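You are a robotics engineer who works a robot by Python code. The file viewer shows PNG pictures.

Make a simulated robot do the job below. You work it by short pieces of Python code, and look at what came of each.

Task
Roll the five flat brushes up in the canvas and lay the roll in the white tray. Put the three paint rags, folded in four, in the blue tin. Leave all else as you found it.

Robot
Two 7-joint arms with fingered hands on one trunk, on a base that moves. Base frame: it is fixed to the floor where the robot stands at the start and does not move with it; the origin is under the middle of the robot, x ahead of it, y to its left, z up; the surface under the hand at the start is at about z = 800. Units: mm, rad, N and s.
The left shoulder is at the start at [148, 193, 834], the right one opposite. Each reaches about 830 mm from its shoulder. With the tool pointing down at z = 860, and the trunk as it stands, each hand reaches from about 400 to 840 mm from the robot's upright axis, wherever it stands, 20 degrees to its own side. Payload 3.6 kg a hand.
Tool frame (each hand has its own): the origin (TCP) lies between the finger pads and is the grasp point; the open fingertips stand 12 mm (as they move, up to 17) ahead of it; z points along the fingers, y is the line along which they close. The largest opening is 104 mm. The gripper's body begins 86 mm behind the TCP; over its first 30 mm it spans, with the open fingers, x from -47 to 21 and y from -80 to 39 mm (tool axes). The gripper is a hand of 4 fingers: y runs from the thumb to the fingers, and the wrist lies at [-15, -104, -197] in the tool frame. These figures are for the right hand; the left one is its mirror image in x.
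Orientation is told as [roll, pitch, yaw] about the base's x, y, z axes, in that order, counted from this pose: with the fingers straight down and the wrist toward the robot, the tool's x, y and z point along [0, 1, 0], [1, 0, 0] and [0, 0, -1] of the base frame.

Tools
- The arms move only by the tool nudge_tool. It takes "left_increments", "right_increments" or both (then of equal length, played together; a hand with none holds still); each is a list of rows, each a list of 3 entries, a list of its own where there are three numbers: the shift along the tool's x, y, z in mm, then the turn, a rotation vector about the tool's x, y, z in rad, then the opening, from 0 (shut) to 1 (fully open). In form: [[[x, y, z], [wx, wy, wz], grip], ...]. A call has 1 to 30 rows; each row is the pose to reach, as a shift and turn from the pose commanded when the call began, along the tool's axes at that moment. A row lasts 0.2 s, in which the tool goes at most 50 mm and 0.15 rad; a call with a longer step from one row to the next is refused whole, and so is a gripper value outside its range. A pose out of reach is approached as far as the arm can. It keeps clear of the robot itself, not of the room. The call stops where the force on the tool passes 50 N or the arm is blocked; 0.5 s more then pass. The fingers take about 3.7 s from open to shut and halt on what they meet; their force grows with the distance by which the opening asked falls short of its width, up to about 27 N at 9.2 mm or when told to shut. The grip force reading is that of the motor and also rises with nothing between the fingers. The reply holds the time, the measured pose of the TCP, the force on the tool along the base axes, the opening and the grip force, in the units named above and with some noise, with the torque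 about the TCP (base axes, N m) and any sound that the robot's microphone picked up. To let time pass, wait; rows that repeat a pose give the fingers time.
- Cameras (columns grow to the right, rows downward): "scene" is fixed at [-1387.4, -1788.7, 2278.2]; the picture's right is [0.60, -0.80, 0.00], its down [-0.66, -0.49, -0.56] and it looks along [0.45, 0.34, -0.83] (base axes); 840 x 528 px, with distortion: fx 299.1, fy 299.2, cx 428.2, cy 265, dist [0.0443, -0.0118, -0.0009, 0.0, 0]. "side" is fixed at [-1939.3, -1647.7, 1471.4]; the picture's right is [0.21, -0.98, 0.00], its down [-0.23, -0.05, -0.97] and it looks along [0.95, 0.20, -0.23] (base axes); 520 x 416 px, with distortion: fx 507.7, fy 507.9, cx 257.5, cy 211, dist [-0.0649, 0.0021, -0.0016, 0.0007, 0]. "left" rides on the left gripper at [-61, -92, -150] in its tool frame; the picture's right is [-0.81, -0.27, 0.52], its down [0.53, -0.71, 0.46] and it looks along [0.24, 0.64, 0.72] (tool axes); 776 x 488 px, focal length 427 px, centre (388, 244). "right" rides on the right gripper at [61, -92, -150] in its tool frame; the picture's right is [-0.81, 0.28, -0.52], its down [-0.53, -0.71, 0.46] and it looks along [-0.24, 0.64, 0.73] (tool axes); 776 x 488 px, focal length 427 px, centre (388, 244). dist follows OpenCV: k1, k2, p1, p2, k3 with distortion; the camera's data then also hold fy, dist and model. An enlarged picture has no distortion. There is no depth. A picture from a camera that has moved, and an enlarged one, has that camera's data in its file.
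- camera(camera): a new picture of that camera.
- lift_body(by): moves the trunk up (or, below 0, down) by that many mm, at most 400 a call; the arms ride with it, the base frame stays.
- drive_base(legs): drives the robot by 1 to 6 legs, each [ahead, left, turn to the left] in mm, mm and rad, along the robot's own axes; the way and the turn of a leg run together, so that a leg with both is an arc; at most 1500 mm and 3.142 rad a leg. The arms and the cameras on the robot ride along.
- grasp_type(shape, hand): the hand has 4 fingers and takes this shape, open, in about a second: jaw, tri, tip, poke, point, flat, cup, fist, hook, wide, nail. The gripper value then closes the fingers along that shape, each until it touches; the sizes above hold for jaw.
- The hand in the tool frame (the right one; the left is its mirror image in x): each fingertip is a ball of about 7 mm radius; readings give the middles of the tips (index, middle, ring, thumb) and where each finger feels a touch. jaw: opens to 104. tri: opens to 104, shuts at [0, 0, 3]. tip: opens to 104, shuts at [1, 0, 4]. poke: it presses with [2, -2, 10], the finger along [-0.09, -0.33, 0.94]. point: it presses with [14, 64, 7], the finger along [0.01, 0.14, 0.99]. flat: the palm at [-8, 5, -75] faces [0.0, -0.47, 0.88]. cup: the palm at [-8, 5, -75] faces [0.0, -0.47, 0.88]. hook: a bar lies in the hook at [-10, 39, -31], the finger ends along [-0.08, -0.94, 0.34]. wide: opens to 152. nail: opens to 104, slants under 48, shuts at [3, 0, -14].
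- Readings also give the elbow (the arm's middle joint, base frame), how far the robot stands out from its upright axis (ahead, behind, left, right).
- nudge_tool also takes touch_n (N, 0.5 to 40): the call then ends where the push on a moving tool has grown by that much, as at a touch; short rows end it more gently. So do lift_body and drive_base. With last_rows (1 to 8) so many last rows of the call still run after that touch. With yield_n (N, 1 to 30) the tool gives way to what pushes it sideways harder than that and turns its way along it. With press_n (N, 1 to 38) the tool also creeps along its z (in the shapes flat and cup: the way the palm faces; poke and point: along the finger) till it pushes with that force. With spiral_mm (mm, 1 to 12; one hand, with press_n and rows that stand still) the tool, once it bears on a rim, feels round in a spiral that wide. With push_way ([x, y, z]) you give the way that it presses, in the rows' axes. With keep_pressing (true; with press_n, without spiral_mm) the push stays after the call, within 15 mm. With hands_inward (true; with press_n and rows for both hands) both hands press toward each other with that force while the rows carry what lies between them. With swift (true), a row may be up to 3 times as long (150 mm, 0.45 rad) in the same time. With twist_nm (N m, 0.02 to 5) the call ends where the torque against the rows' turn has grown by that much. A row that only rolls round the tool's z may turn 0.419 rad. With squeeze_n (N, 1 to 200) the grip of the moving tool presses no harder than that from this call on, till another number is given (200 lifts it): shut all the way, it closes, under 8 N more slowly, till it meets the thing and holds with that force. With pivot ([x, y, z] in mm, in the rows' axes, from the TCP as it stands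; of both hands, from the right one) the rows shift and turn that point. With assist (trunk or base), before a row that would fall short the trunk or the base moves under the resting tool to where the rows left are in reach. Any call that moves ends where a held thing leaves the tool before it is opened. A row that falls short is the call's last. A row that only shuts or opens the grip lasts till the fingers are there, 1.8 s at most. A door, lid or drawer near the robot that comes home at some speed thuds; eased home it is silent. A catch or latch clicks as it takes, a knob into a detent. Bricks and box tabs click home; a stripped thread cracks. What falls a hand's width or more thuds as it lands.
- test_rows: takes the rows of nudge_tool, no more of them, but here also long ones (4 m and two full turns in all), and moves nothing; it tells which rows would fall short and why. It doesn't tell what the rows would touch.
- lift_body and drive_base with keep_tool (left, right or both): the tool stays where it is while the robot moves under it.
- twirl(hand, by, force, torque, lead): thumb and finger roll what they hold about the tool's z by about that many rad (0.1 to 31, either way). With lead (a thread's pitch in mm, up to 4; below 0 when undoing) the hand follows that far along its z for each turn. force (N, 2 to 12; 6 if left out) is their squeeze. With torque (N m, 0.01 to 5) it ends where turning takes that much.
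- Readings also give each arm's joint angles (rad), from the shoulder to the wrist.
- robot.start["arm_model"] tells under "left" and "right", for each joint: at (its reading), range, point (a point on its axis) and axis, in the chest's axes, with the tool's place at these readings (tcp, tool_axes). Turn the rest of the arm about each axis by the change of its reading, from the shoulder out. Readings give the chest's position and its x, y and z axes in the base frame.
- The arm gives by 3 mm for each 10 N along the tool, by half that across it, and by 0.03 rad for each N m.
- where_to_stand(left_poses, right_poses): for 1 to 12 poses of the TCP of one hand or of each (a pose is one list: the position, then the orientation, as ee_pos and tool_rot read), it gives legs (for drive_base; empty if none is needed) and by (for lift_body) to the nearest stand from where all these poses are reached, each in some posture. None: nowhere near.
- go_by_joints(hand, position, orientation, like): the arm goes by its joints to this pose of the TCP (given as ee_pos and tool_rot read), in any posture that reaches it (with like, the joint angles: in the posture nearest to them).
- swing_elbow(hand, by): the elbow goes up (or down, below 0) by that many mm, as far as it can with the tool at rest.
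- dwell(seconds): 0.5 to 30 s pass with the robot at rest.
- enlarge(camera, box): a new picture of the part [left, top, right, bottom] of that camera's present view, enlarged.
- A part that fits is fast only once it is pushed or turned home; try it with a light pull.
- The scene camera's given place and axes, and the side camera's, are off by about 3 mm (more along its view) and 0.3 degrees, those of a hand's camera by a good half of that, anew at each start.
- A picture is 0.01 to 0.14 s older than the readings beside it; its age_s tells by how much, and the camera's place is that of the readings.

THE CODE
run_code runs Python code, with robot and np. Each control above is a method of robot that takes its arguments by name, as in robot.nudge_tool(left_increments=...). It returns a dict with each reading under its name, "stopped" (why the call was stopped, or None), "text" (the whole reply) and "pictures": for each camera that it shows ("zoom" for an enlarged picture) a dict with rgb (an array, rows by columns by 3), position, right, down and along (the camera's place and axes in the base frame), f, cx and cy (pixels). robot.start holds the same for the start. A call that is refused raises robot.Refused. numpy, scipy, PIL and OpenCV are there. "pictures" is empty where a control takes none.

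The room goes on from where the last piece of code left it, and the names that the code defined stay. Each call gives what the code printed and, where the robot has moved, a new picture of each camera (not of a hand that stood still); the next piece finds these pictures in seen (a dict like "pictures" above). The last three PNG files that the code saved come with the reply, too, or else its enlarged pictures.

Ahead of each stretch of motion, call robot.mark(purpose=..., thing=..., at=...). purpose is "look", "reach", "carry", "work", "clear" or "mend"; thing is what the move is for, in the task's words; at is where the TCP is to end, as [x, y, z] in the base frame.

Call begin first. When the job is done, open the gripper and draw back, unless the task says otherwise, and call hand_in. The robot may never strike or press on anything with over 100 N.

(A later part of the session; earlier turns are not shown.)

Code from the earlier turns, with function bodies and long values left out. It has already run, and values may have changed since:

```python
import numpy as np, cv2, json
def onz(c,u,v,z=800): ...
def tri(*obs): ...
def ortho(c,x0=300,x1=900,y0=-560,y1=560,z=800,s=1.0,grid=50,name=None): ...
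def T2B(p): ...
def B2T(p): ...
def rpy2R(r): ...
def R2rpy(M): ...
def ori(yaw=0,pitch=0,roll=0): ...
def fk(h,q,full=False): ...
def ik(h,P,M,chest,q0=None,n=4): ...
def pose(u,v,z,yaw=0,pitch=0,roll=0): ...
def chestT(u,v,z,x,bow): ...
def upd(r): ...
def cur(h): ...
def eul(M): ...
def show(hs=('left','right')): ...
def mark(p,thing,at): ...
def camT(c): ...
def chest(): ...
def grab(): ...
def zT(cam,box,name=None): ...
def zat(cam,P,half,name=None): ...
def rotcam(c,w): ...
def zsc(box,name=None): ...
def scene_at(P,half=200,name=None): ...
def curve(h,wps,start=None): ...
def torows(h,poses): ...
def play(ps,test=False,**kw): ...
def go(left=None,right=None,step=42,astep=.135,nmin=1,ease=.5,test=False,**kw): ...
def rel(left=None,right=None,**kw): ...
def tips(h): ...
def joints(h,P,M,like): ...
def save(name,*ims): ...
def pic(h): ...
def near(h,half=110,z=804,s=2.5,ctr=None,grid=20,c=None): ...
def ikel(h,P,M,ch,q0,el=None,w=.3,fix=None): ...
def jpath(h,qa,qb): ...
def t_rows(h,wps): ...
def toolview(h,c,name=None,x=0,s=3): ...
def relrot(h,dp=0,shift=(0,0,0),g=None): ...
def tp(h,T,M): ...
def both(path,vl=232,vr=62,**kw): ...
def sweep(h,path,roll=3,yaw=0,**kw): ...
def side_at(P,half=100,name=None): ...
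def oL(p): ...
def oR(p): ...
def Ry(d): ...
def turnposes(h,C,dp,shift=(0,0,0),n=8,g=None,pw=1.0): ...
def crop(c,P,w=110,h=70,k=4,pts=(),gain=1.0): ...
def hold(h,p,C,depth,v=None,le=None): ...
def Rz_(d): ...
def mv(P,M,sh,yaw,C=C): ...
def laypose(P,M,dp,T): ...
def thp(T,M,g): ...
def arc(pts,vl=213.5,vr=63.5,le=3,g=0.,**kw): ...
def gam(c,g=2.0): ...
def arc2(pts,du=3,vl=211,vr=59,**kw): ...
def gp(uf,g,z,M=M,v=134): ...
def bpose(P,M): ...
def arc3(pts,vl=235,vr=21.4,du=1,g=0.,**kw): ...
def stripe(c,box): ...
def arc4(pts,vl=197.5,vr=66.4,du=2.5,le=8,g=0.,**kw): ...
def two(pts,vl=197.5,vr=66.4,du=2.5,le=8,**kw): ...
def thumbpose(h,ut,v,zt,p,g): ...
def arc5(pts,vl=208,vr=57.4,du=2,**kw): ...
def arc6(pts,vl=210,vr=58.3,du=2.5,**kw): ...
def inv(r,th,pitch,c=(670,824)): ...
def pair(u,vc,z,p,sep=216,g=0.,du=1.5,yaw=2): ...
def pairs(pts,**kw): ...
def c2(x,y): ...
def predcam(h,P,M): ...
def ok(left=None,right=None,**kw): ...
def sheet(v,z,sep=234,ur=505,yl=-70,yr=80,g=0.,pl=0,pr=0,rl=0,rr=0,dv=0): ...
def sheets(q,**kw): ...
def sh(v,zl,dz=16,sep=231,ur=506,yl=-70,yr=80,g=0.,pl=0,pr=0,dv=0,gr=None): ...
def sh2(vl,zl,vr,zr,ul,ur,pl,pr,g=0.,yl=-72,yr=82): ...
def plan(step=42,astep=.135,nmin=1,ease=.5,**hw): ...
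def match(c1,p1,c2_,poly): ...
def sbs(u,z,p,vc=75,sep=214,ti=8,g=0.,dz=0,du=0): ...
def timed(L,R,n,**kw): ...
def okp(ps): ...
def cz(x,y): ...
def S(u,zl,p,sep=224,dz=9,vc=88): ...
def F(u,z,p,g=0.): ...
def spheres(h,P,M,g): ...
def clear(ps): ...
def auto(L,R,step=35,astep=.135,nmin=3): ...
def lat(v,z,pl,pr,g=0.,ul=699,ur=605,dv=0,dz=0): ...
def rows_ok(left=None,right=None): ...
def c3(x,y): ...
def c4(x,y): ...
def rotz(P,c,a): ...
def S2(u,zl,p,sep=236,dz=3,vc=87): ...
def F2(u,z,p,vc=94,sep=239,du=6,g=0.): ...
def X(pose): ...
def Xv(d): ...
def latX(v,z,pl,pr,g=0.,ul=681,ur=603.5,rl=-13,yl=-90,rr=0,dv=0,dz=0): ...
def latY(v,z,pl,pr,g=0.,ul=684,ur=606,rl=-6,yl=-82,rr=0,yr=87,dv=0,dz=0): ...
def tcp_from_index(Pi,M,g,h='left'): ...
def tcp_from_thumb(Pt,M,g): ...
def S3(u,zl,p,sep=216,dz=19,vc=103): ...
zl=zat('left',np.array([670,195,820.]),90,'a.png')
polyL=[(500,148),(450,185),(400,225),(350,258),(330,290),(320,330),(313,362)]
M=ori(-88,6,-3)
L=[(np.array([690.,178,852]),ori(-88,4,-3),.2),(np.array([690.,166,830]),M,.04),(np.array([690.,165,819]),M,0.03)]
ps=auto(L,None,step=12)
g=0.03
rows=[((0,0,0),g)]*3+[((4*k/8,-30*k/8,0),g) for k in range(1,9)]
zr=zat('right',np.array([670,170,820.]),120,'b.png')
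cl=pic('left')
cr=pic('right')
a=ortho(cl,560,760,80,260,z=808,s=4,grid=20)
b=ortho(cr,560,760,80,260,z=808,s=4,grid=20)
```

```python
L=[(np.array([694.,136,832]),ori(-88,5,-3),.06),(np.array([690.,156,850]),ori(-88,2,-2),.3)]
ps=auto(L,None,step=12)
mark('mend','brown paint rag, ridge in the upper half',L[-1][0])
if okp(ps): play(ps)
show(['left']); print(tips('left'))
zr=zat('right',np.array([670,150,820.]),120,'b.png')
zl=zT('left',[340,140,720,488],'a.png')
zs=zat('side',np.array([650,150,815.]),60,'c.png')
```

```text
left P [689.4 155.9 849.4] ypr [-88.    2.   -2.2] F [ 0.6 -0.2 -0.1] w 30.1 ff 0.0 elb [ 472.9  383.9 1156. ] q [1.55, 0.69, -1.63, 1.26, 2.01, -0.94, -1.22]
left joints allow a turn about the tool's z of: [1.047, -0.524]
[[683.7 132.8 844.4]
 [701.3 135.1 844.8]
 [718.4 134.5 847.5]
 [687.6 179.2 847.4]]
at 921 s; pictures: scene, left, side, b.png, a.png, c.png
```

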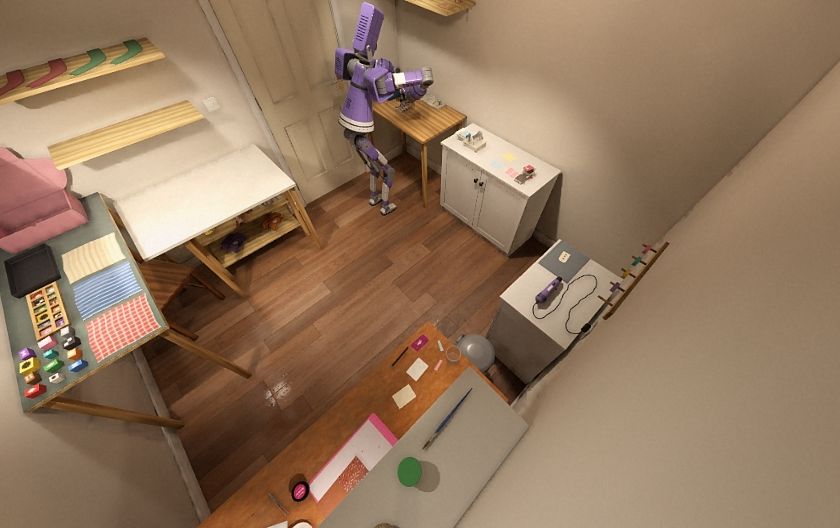

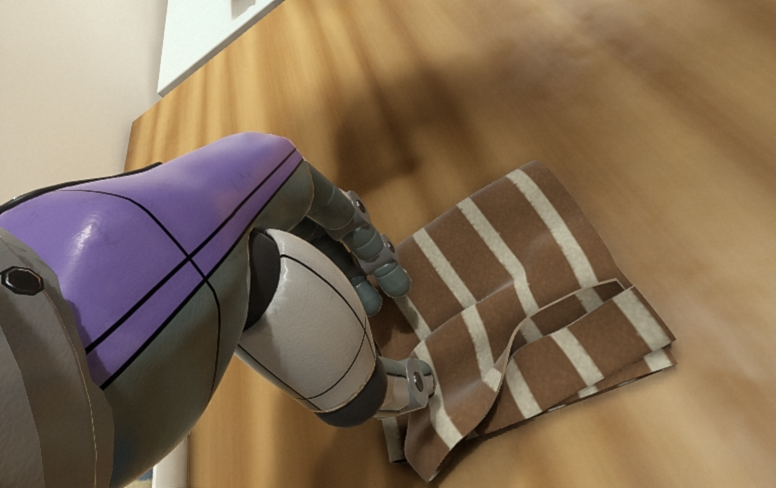

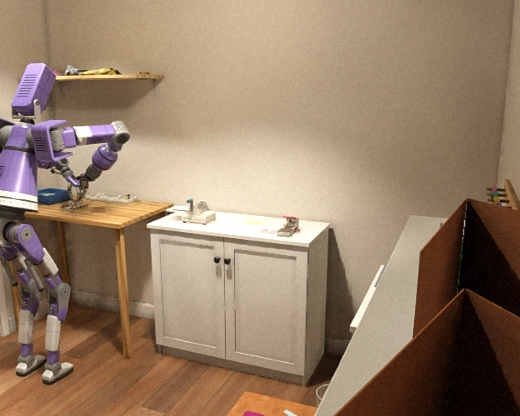

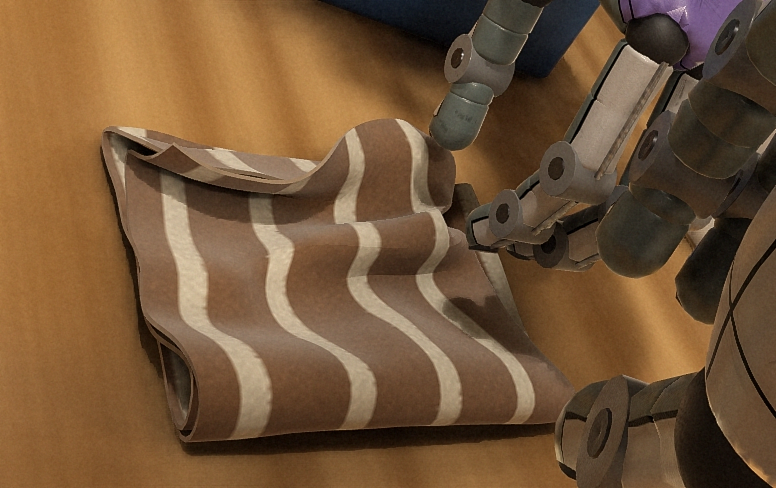

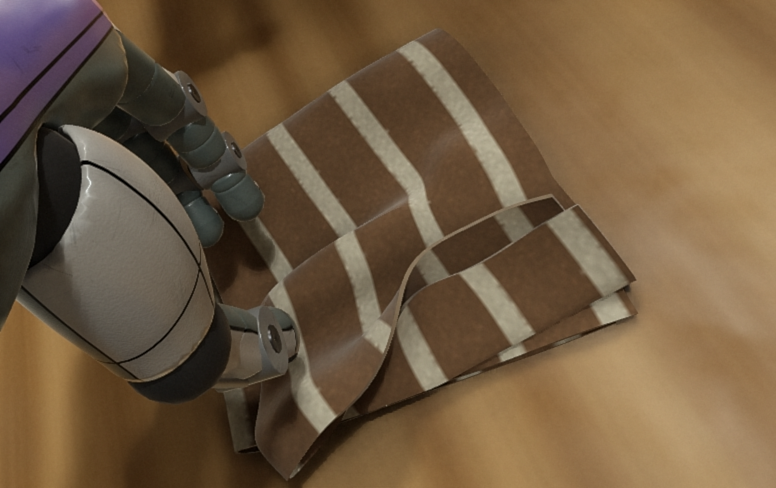

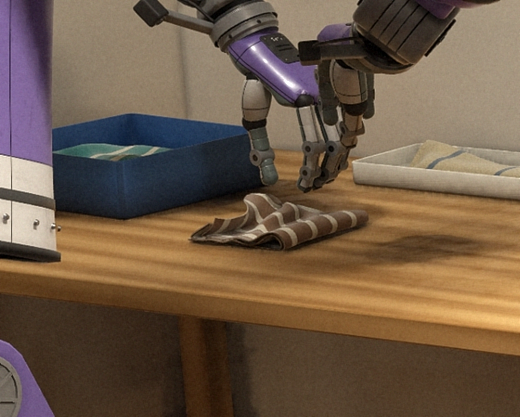

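```python
s4L=[(262,220),(278,255),(291,275),(285,290),(295,325),(303,360),(308,385),(322,408),(333,420)]
s4Lm=[(250,220),(268,255),(284,278),(277,292),(287,325),(297,360),(300,390),(312,412),(325,426)]
s4R=[(404,121),(418,140),(421,165),(420,190),(428,209),(440,225),(441,245),(428,268),(424,280),(440,305),(470,328),(505,355),(522,385),(524,415)]
for p in s4R: print(p,match(zr,p,zl,s4Lm))
print()
s3Lm=[(276,130),(300,168),(325,203),(343,230),(347,245),(360,275),(369,305),(373,330),(383,345)]
for p in [(352,128),(355,165),(345,205),(348,220),(367,228),(368,250),(356,275),(375,305),(420,340),(446,375),(450,420)]: print(p,match(zr,p,zl,s3Lm))
print([onz(zl,*p,804).round(1) for p in [(236,452),(635,315),(222,393)]])
print([onz(zr,*p,807).round(1) for p in [(188,442),(356,430),(450,426),(550,422)]])
```

```text
(404, 121) (array([687.4, 201.9, 831.9]), np.float64(0.0))
(418, 140) (array([689.5, 192.4, 832. ]), np.float64(0.0))
(421, 165) (array([688.3, 181.9, 829.6]), np.float64(0.0))
(420, 190) (array([690.6, 177.6, 822.4]), np.float64(0.0))
(428, 209) (array([690. , 168. , 822.6]), np.float64(0.0))
(440, 225) (array([685.1, 153.3, 828.9]), np.float64(0.0))
(441, 245) (array([687. , 149.5, 823.9]), np.float64(0.0))
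(428, 268) (array([690. , 151.2, 812. ]), np.float64(0.0))
(424, 280) (array([696.7, 156.5, 801.7]), np.float64(0.0))
(440, 305) (array([692.5, 139.1, 807.9]), np.float64(0.0))
(470, 328) (array([693.4, 123.7, 814.4]), np.float64(0.2))
(505, 355) (array([700.1, 117.1, 810.1]), np.float64(5.8))
(522, 385) (array([704.8, 110.9, 803.5]), np.float64(8.7))
(524, 415) (array([707.9, 105.6, 795.5]), np.float64(9.2))

(352, 128) (array([662.4, 189.6, 832.8]), np.float64(0.0))
(355, 165) (array([661.6, 176.1, 828.5]), np.float64(0.0))
(345, 205) (array([664. , 172.1, 815.1]), np.float64(0.0))
(348, 220) (array([663.3, 165.5, 814.7]), np.float64(0.0))
(367, 228) (array([660.9, 152.5, 823.7]), np.float64(0.0))
(368, 250) (array([661.3, 146.7, 820.1]), np.float64(0.0))
(356, 275) (array([663.7, 147.4, 808.7]), np.float64(0.0))
(375, 305) (array([664.2, 132.9, 811.1]), np.float64(0.0))
(420, 340) (array([667.1, 111.8, 820. ]), np.float64(0.0))
(446, 375) (array([669. ,  97.6, 821.7]), np.float64(0.3))
(450, 420) (array([671.8,  89.6, 812.3]), np.float64(1.3))
[array([727.9, 195.1, 804. ]), array([598.9, 203.7, 804. ]), array([727.6, 175.3, 804. ])]
[array([600. ,  86.3, 807. ]), array([646.3,  90.1, 807. ]), array([677.6,  91.7, 807. ]), array([716.9,  93.7, 807. ])]
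at 921 s; pictures: none, as the robot has not moved
```

```python
M=ori(-88,1,-2)
mark('mend','brown paint rag, ridge in the upper half',[688,151,819.5])
go(left=[(np.array([688.,157,820]),M,.26)],step=12)
rows=[((0,-6*k/5,-.5),.26*(1-k/5)) for k in range(1,6)]+[((0,-6,-.5),0)]*2
rel(left=rows,squeeze_n=14)
show(['left']); print(tips('left'))
zr=zat('right',np.array([670,150,820.]),120,'b.png')
zl=zT('left',[340,140,720,488],'a.png')
```

```text
left P [688.5 151.1 819.4] ypr [-88.   1.  -2.] F [0.7 0.  1. ] w 8.3 ff 13.6 elb [ 473.7  373.9 1140. ] q [1.5, 0.65, -1.64, 1.19, 2.05, -0.9, -1.3]
left_mean force: [0.71, -0.17, 0.79] | right_mean force: [0.48, -1.1, -0.06] | left joints allow a turn about the tool's z of: [0.873, -0.524]
[[682.5 141.1 816.3]
 [699.8 142.9 817.8]
 [716.  144.8 818.2]
 [687.6 154.3 819.3]]
at 924 s; pictures: scene, left, side, b.png, a.png
```

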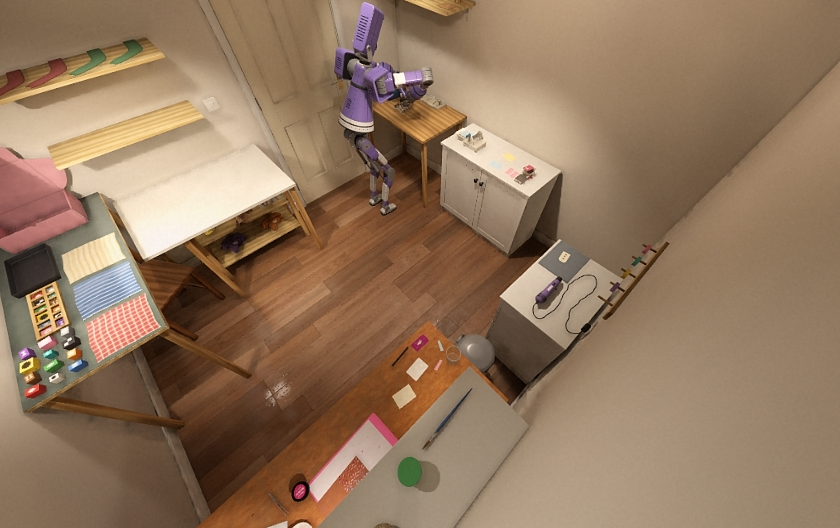

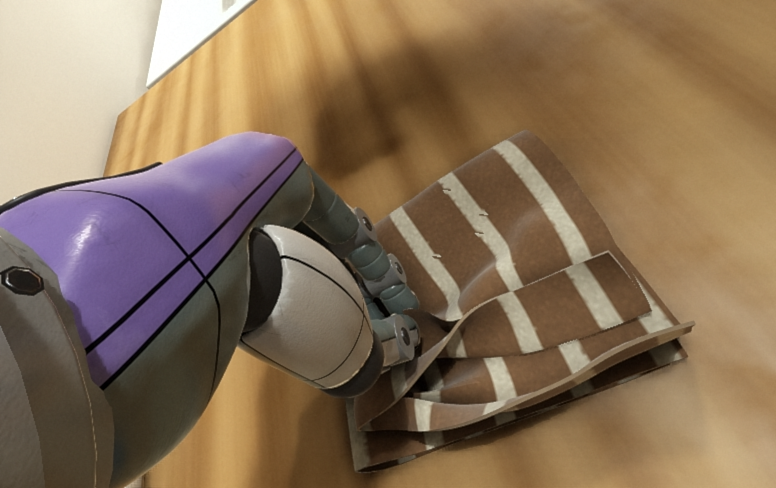

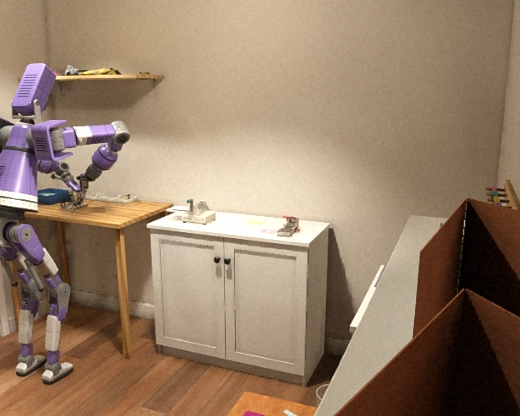

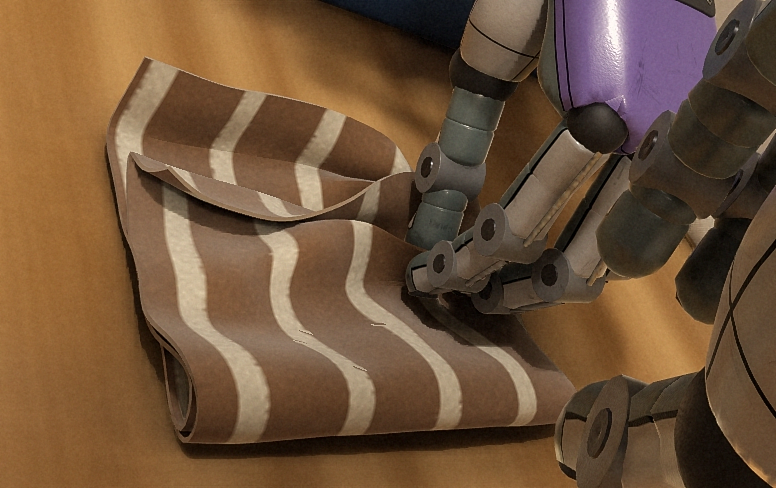

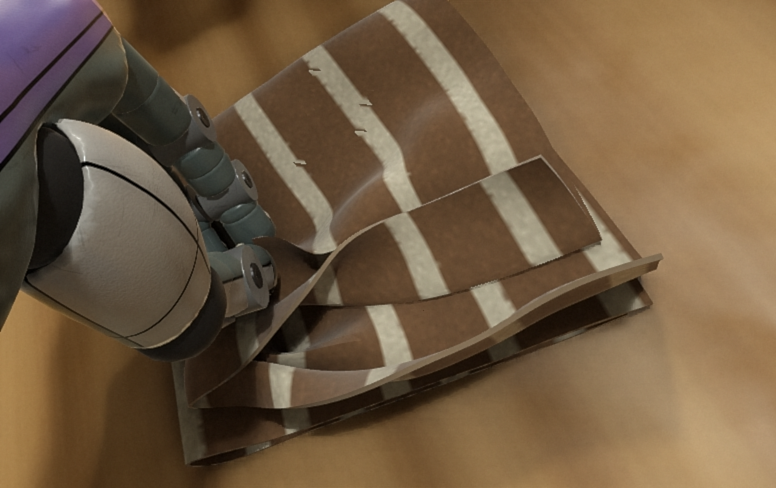

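```python
M=ori(-91,1,-2)
L=[(np.array([689.,147,829]),ori(-88,1,-2),0),(np.array([694.,132,833]),ori(-90,1,-2),0),(np.array([698.,119,828]),M,0)]
ps=auto(L,None,step=6)
mark('mend','brown paint rag, slack into the fold',L[-1][0])
if okp(ps): play(ps)
show(['left']); print(tips('left'))
zr=zat('right',np.array([670,150,820.]),120,'b.png')
zl=zT('left',[340,140,720,488],'a.png')
cl=pic('left'); cr=pic('right')
a=ortho(cl,560,760,50,230,z=806,s=4,grid=20); b=ortho(cr,560,760,50,230,z=806,s=4,grid=20)
save('c.png',a,b)
```

```text
left P [697.7 118.7 828. ] ypr [-90.9   1.   -2.1] F [ 0.4 -0.2  0.2] w 5.9 ff 13.9 elb [ 488.4  349.1 1139.1] q [1.51, 0.56, -1.62, 1.13, 2.03, -0.95, -1.29]
left joints allow a turn about the tool's z of: [0.698, -0.524]
[[691.7 108.8 823.6]
 [708.7 111.9 824.9]
 [724.7 113.8 826.5]
 [696.3 122.  828.2]]
at 927 s; pictures: scene, left, side, b.png, a.png, c.png
```

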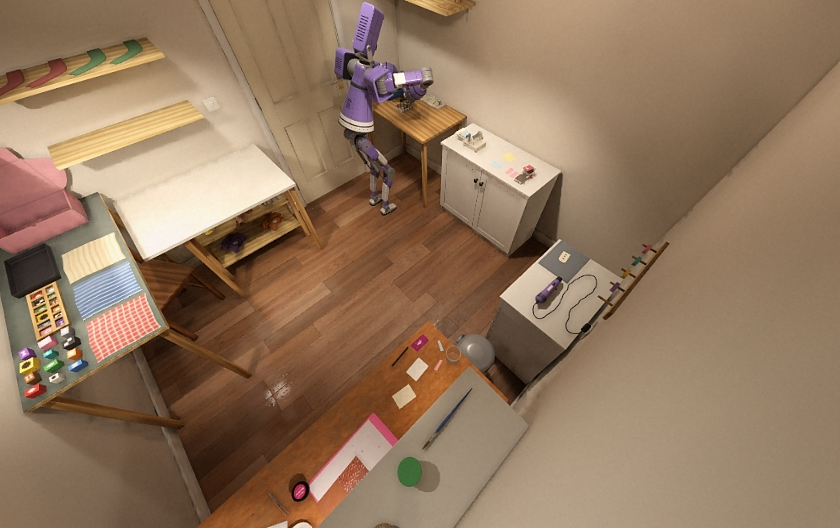

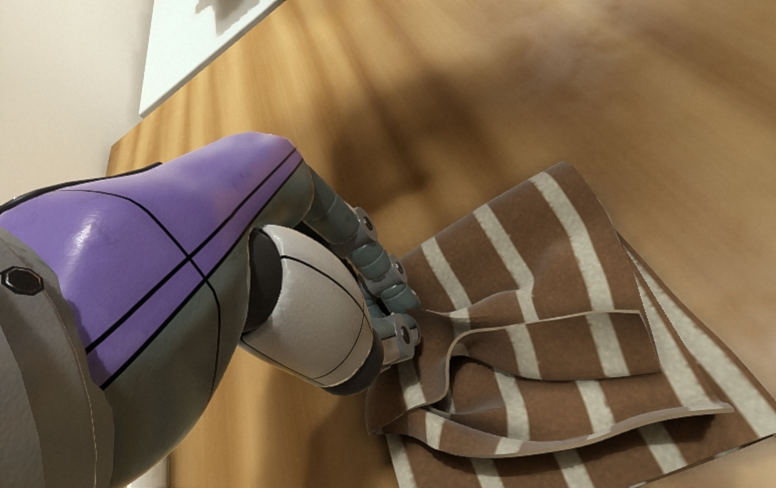

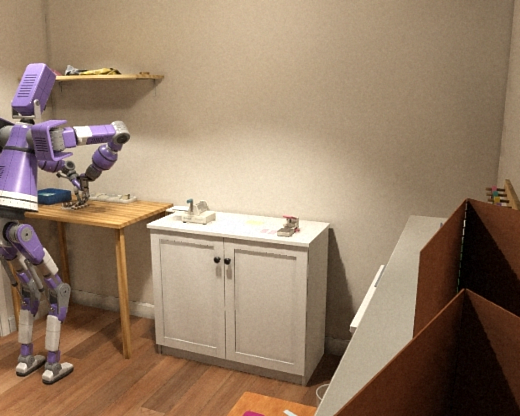

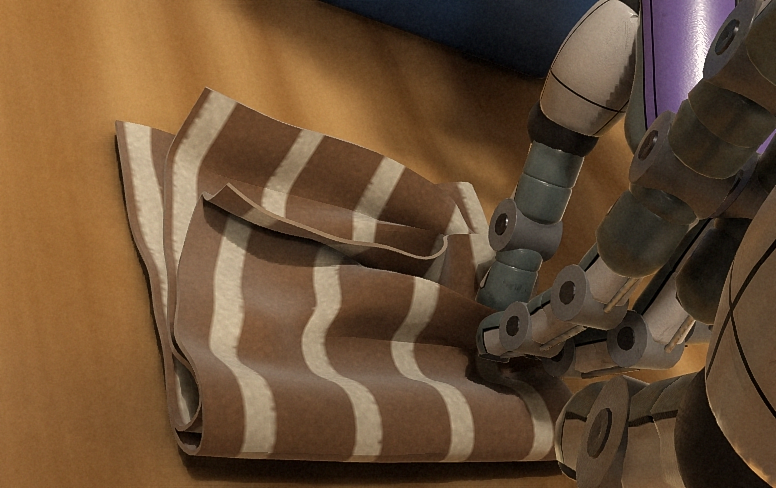

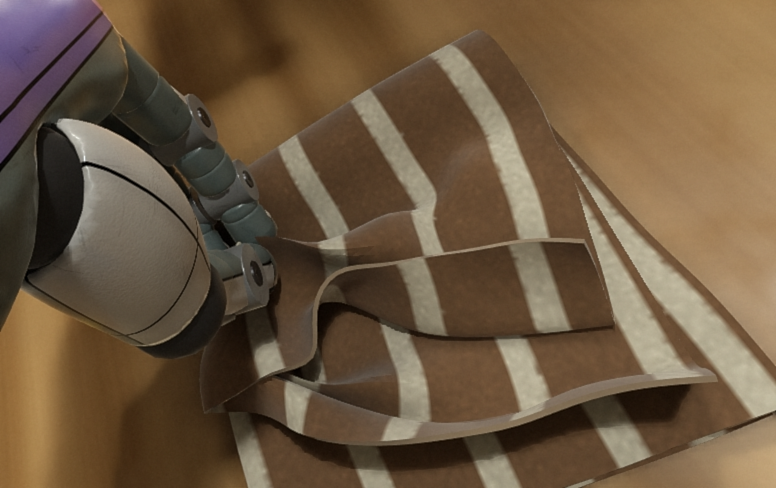

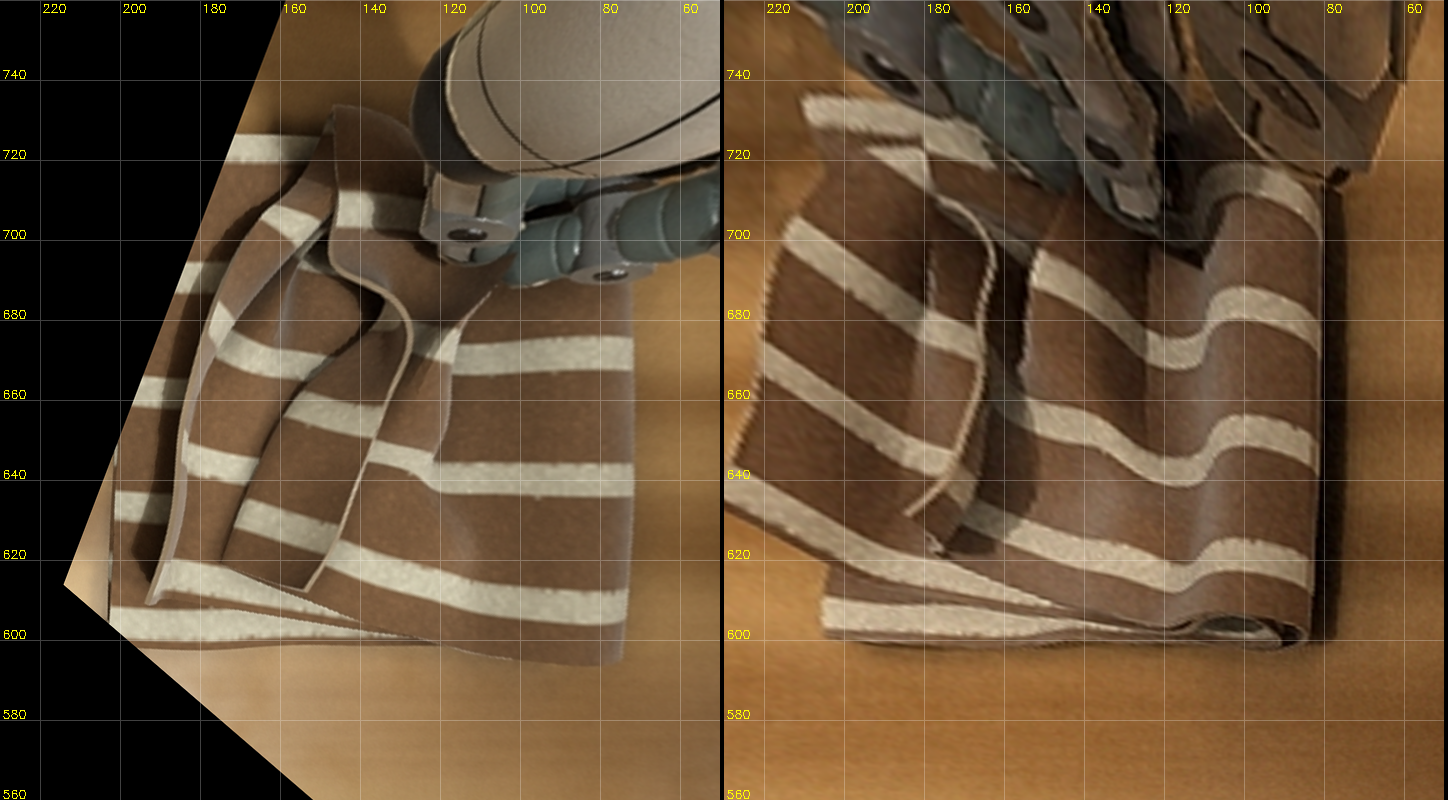

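```python
rows=[((0,1,-5),0),((-1,5,-7),.1),((-2,11,-8),.2),((-3,17,-8),.3),((-4,24,-8),.4),((-5,30,-7),.46),((-6,32,0),.46),((-8,32,14),.46),((-12,30,32),.46)]
mark('mend','brown paint rag, spread the end',cur('left')[0]+[-12,30,32])
if rows_ok(rows): rel(left=rows)
show(['left']); print(tips('left'))
zr=zat('right',np.array([670,150,820.]),120,'b.png')
cl=pic('left'); cr=pic('right')
a=ortho(cl,560,760,50,230,z=806,s=4,grid=20); b=ortho(cr,560,760,50,230,z=806,s=4,grid=20)
save('c.png',a,b)
zs=zat('side',np.array([650,150,815.]),60,'a.png')
```

```text
left P [685.  149.3 859.5] ypr [-90.9   1.   -2. ] F [ 0.5 -0.2  0.3] w 46.5 ff 0.0 elb [ 473.7  385.  1159. ] q [1.57, 0.7, -1.63, 1.29, 2.03, -0.97, -1.25]
left joints allow a turn about the tool's z of: [1.745, -0.524]
[[678.7 119.8 855.4]
 [694.7 118.2 854.9]
 [712.4 118.2 857.9]
 [685.5 181.5 856.9]]
at 929 s; pictures: scene, left, side, b.png, c.png, a.png
```

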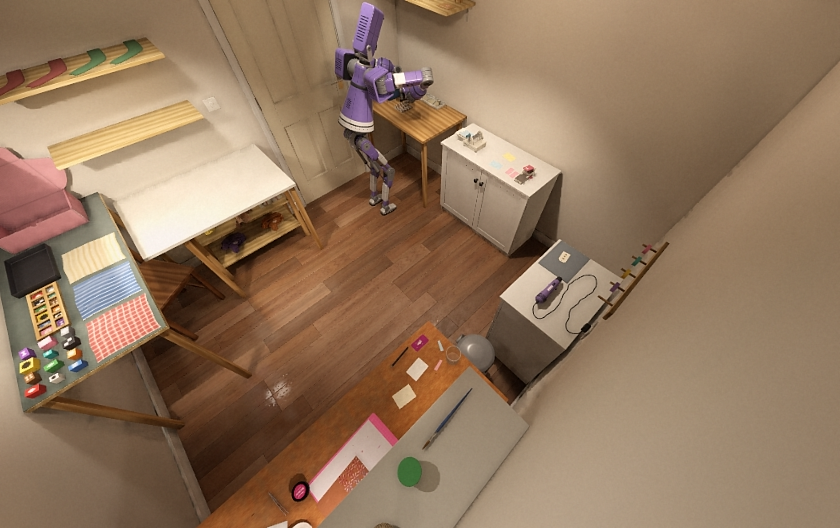

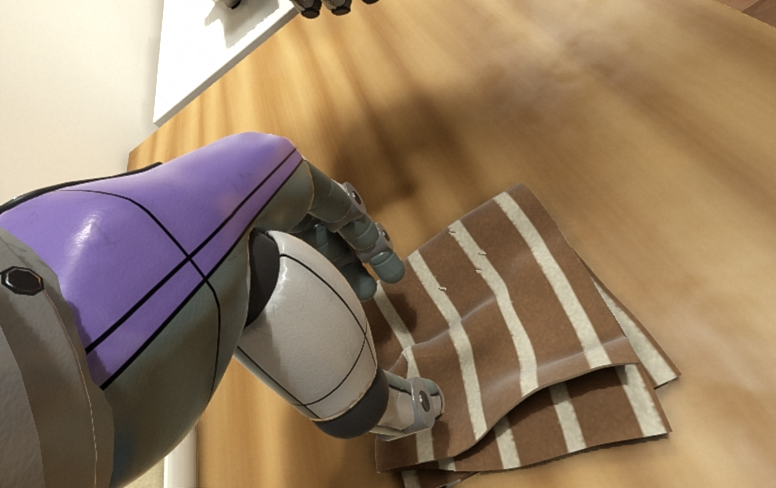

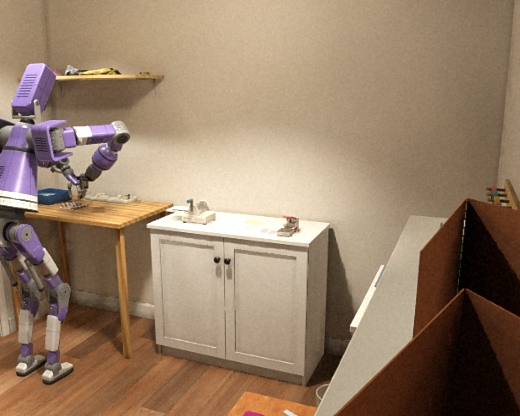

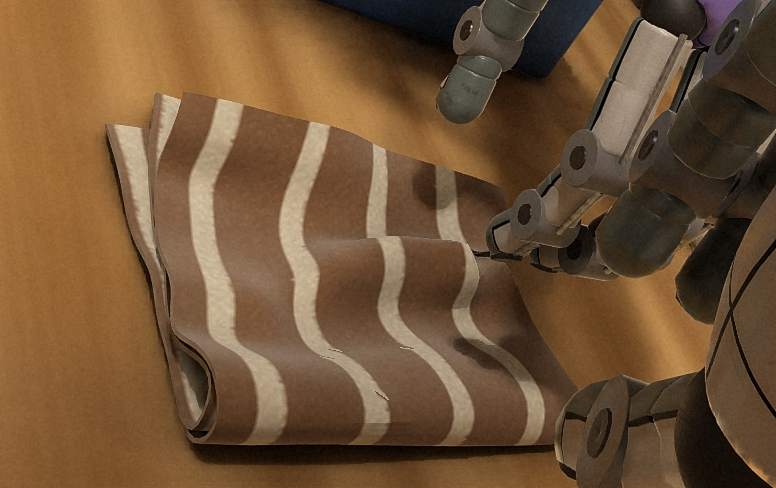

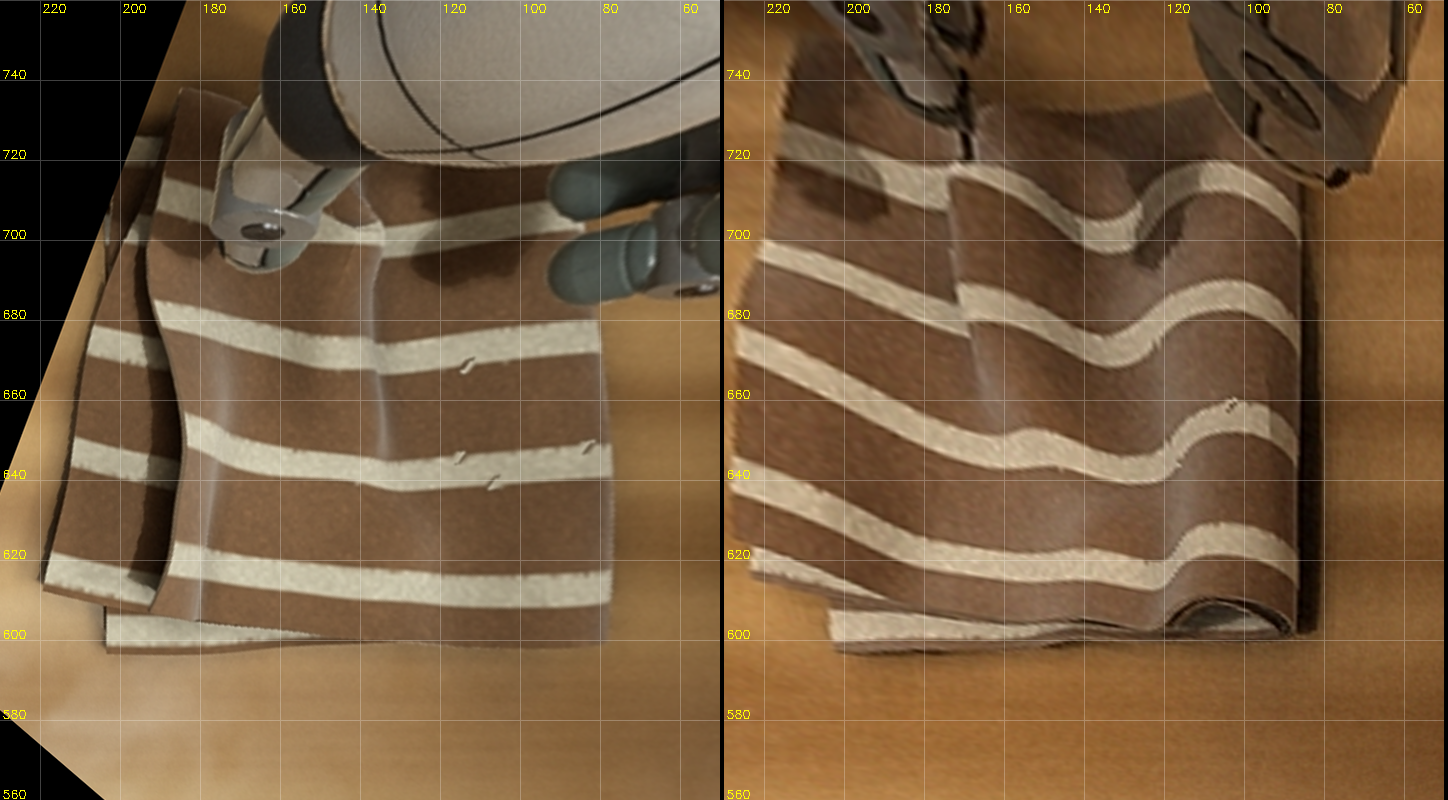

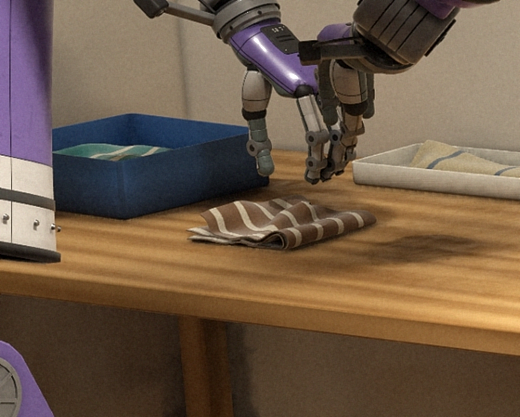

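```python
M=ori(-89,5,0)
L=[(np.array([668.,112,848]),ori(-90,4,-1),.45),(np.array([662.,103,832]),M,.45),(np.array([662.,103,817]),M,.45)]
ps=auto(L,None,step=16)
print(okp(ps),clear(ps))
mark('reach','brown paint rag, folded in four',L[-1][0])
if okp(ps) and clear(ps).min()>=13:
    play(ps)
    rows=[((0,0,0),.45)]*4+[((0,20*k/8,0),.45*(1-k/8)) for k in range(1,9)]+[((0,20,0),0)]*3
    rel(left=rows,press_n=5,squeeze_n=18)
    show(['left']); print(tips('left'))
zr=zat('right',np.array([670,150,820.]),120,'b.png')
```

```text
True [63. 50. 40. 36. 36. 40. 41. 41. 42.]
left P [663.6 121.5 813. ] ypr [-89.2   4.5   0. ] F [ 1.  -2.5  5.7] w 8.8 ff 17.5 elb [ 474.7  374.  1144. ] q [1.52, 0.65, -1.71, 1.37, 1.87, -0.79, -1.09]
left_mean force: [-0.34, -2.11, 5.8] | left_touch: [[-9.4, 13.9, 11.8], -, -, -] | right_mean force: [0.67, -1.18, -0.17] | left joints allow a turn about the tool's z of: [2.094, -0.349]
[[657.2 108.5 808.3]
 [674.4 112.5 810. ]
 [690.7 113.8 811.9]
 [660.5 122.1 814.3]]
at 935 s; pictures: scene, left, side, b.png
```

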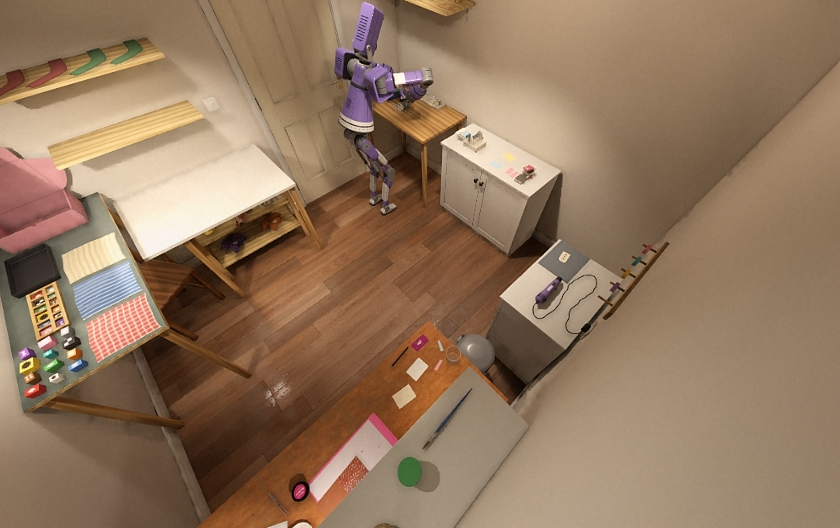

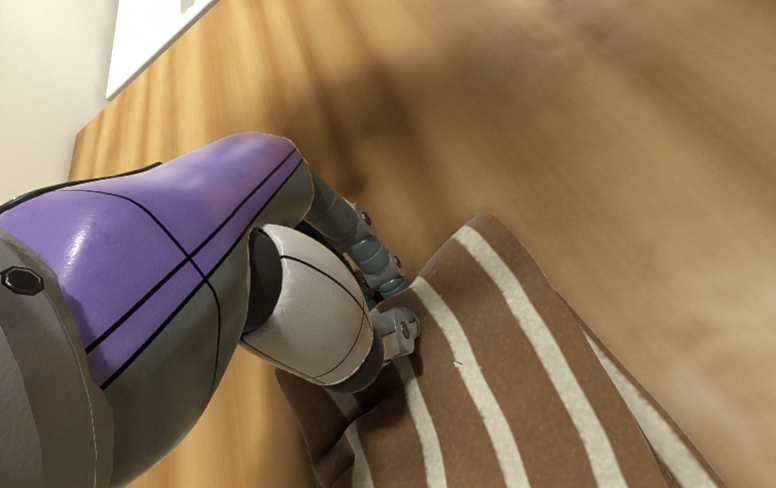

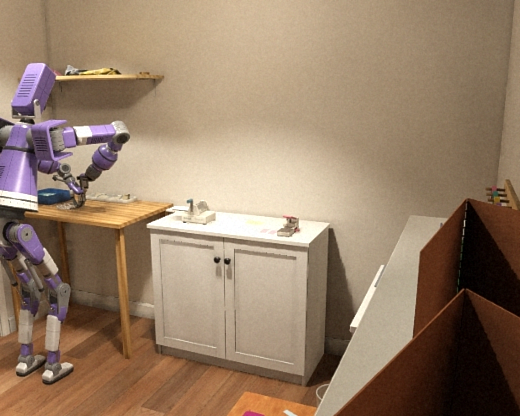

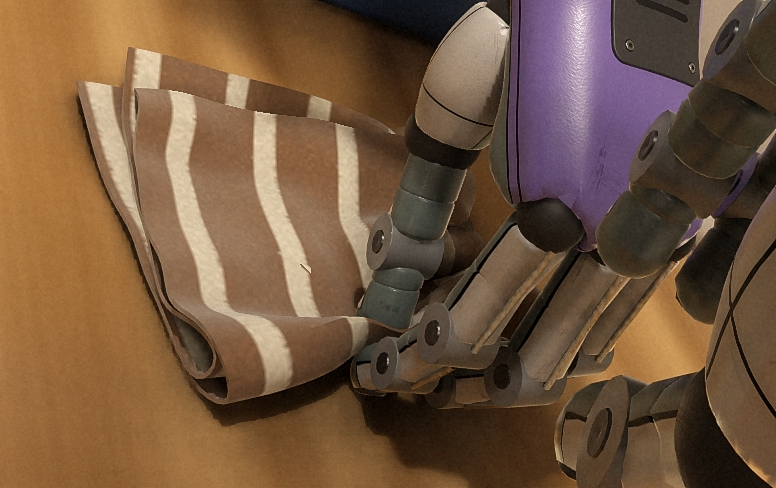

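```python
L=[(np.array([663.,136,845]),ori(-89,6,0),0),(np.array([663.,175,925]),ori(-86,8,0),0),(np.array([668.,200,955]),ori(-76,8,0),0)]
ps=auto(L,None,step=20)
mark('carry','brown paint rag to the blue tin',L[-1][0])
if okp(ps): play(ps)
show(['left']); print(tips('left'))
zr=zat('right',np.array([668,200,890.]),190,'b.png')
zs=zat('side',np.array([668,200,890.]),60,'a.png')
sc=zat('scene',np.array([668,200,890.]),60,'c.png')
```

```text
left P [666.7 200.9 952.5] ypr [-75.7   8.7   0.2] F [ 0.4 -0.5  0.2] w 6.9 ff 17.9 elb [ 434.5  444.  1223. ] q [1.8, 0.95, -1.69, 1.68, 1.8, -0.97, -0.71]
left joints allow a turn about the tool's z of: [2.443, -3.316]
[[663.4 187.2 946.8]
 [679.2 196.5 949.5]
 [694.2 201.1 952.1]
 [664.5 201.3 952. ]]
at 939 s; pictures: scene, left, side, b.png, a.png, c.png
```

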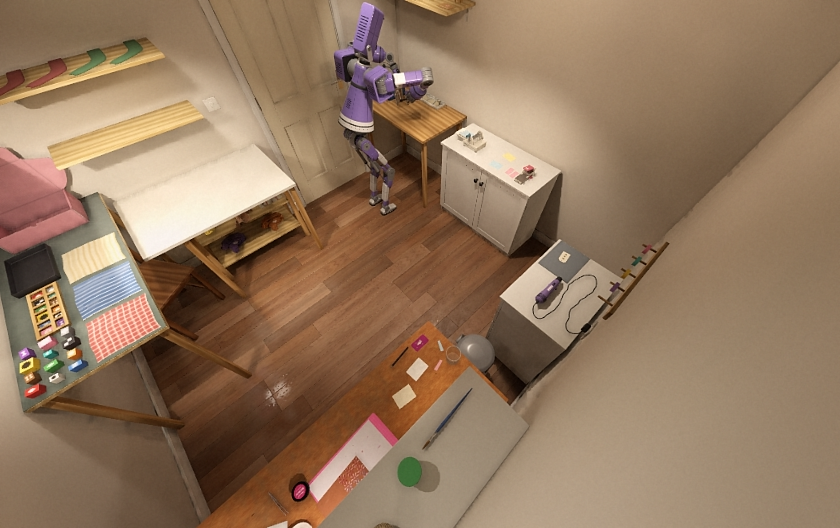

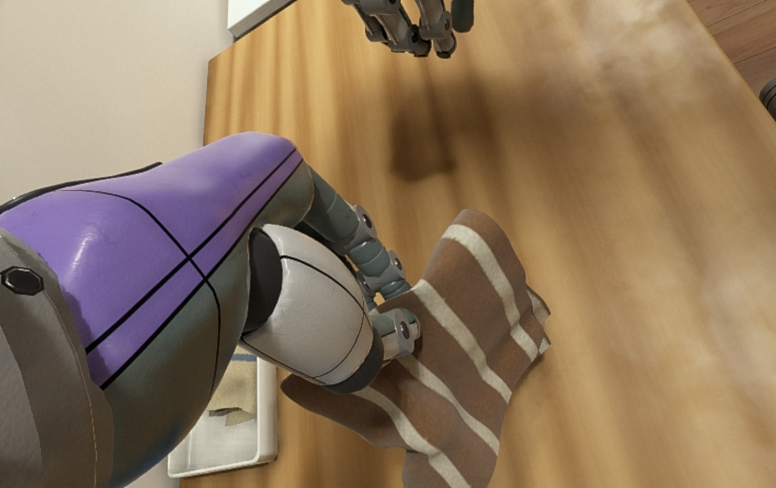

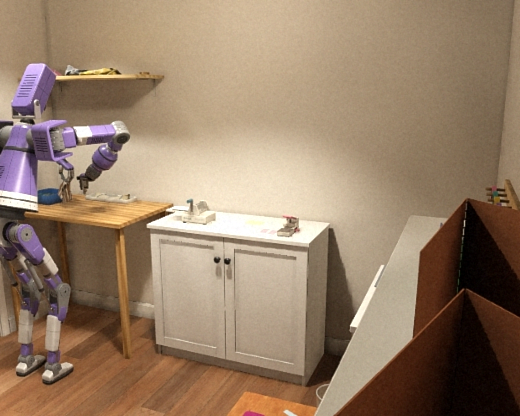

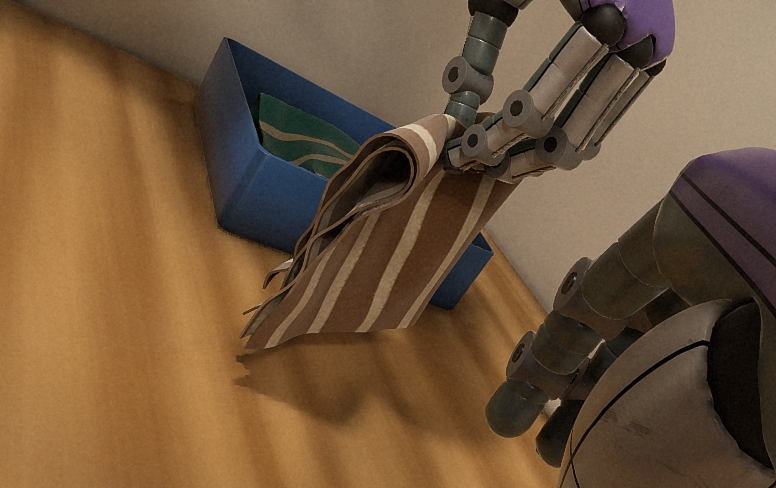

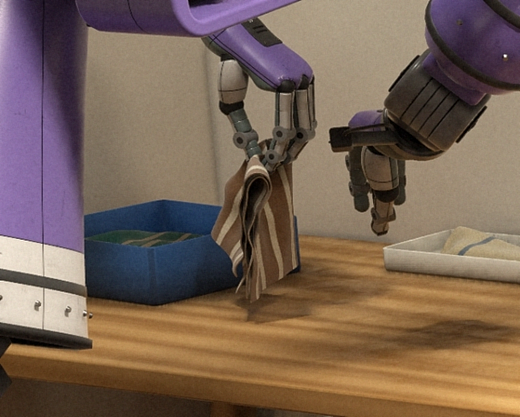

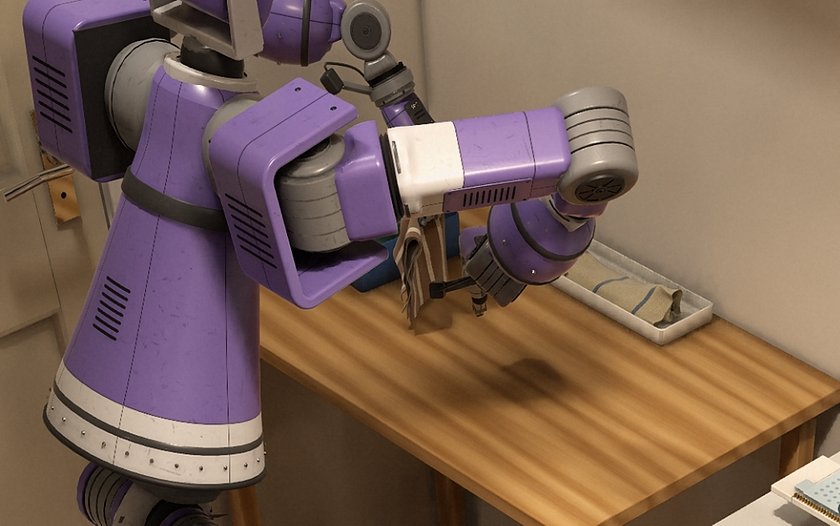

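```python
for n,a,b in [('corner1',(247,349),(250,300)),('corner far',(405,328),(297,268))]:
    P,e=tri((zr,*a),(zs,*b)); print(n,P.round(1),np.round(e,1), (cur('left')[1].T@(P-cur('left')[0])).round())
L=[(np.array([680.,238,1003]),ori(-55,7,0),0),(np.array([700.,320,1014]),ori(-24,6,0),0),(np.array([710.,385,1010]),ori(-6,5,0),0),(np.array([708.,410,990]),ori(-2,4,0),0)]
ps=auto(L,None,step=24)
print(okp(ps),len(ps['left']))
```

```text
corner1 [630.  193.6 813.6] [1.8 1.8] [-38.  19. 137.]
corner far [742.8 239.2 819. ] [3. 3.] [ 83.   2. 135.]
True 22
at 939 s; pictures: scene, side
```

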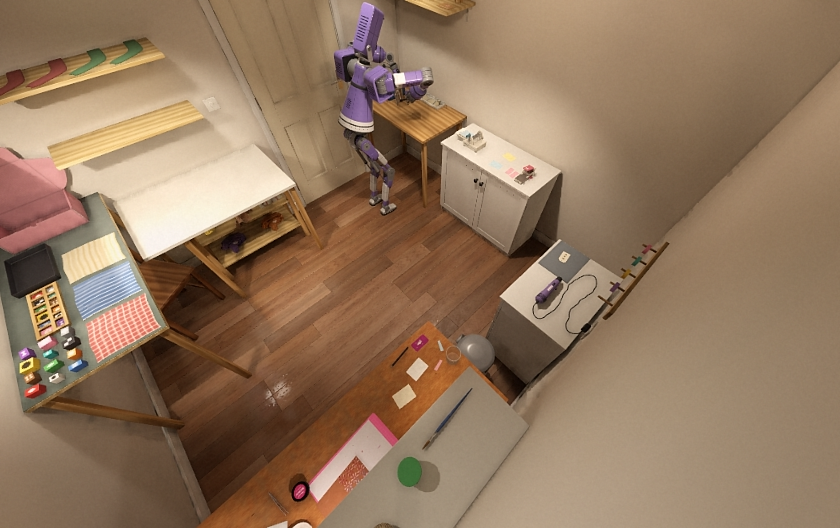

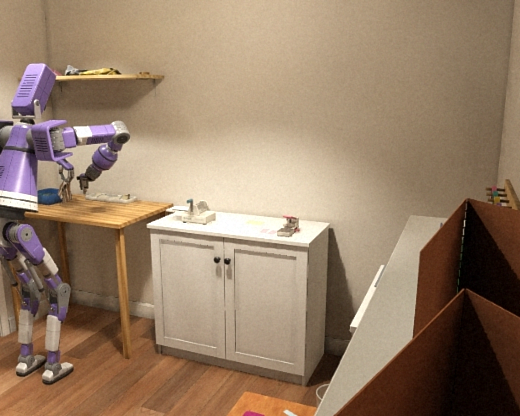

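```python
L=[(np.array([680.,236,1008]),ori(-55,7,0),0),(np.array([700.,318,1017]),ori(-24,6,0),0),(np.array([710.,384,1012]),ori(-6,5,0),0),(np.array([708.,402,988]),ori(-2,4,0),0)]
ps=auto(L,None,step=24)
mark('carry','brown paint rag to the blue tin',L[-1][0])
if okp(ps): play(ps)
show(['left']); print(tips('left'))
zr=zat('right',np.array([720,400,900.]),190,'b.png')
zs=zat('side',np.array([720,400,890.]),60,'a.png')
cl=pic('left')
ortho(cl,620,860,290,540,z=822,s=3,grid=20,name='c.png')
```

```text
left P [709.  401.8 988. ] ypr [-2.5  4.2 -0.2] F [ 0.7 -0.6 -0.1] w 6.9 ff 18.4 elb [ 345.4  497.9 1243. ] q [1.9, 1.29, -1.73, 1.67, 1.32, -0.86, 0.44]
left joints allow a turn about the tool's z of: [1.571, -2.793]
[[721.6 394.7 983.4]
 [718.4 412.  985.3]
 [716.8 428.2 987.9]
 [708.3 400.1 988.7]]
at 944 s; pictures: scene, left, side, b.png, a.png, c.png
```

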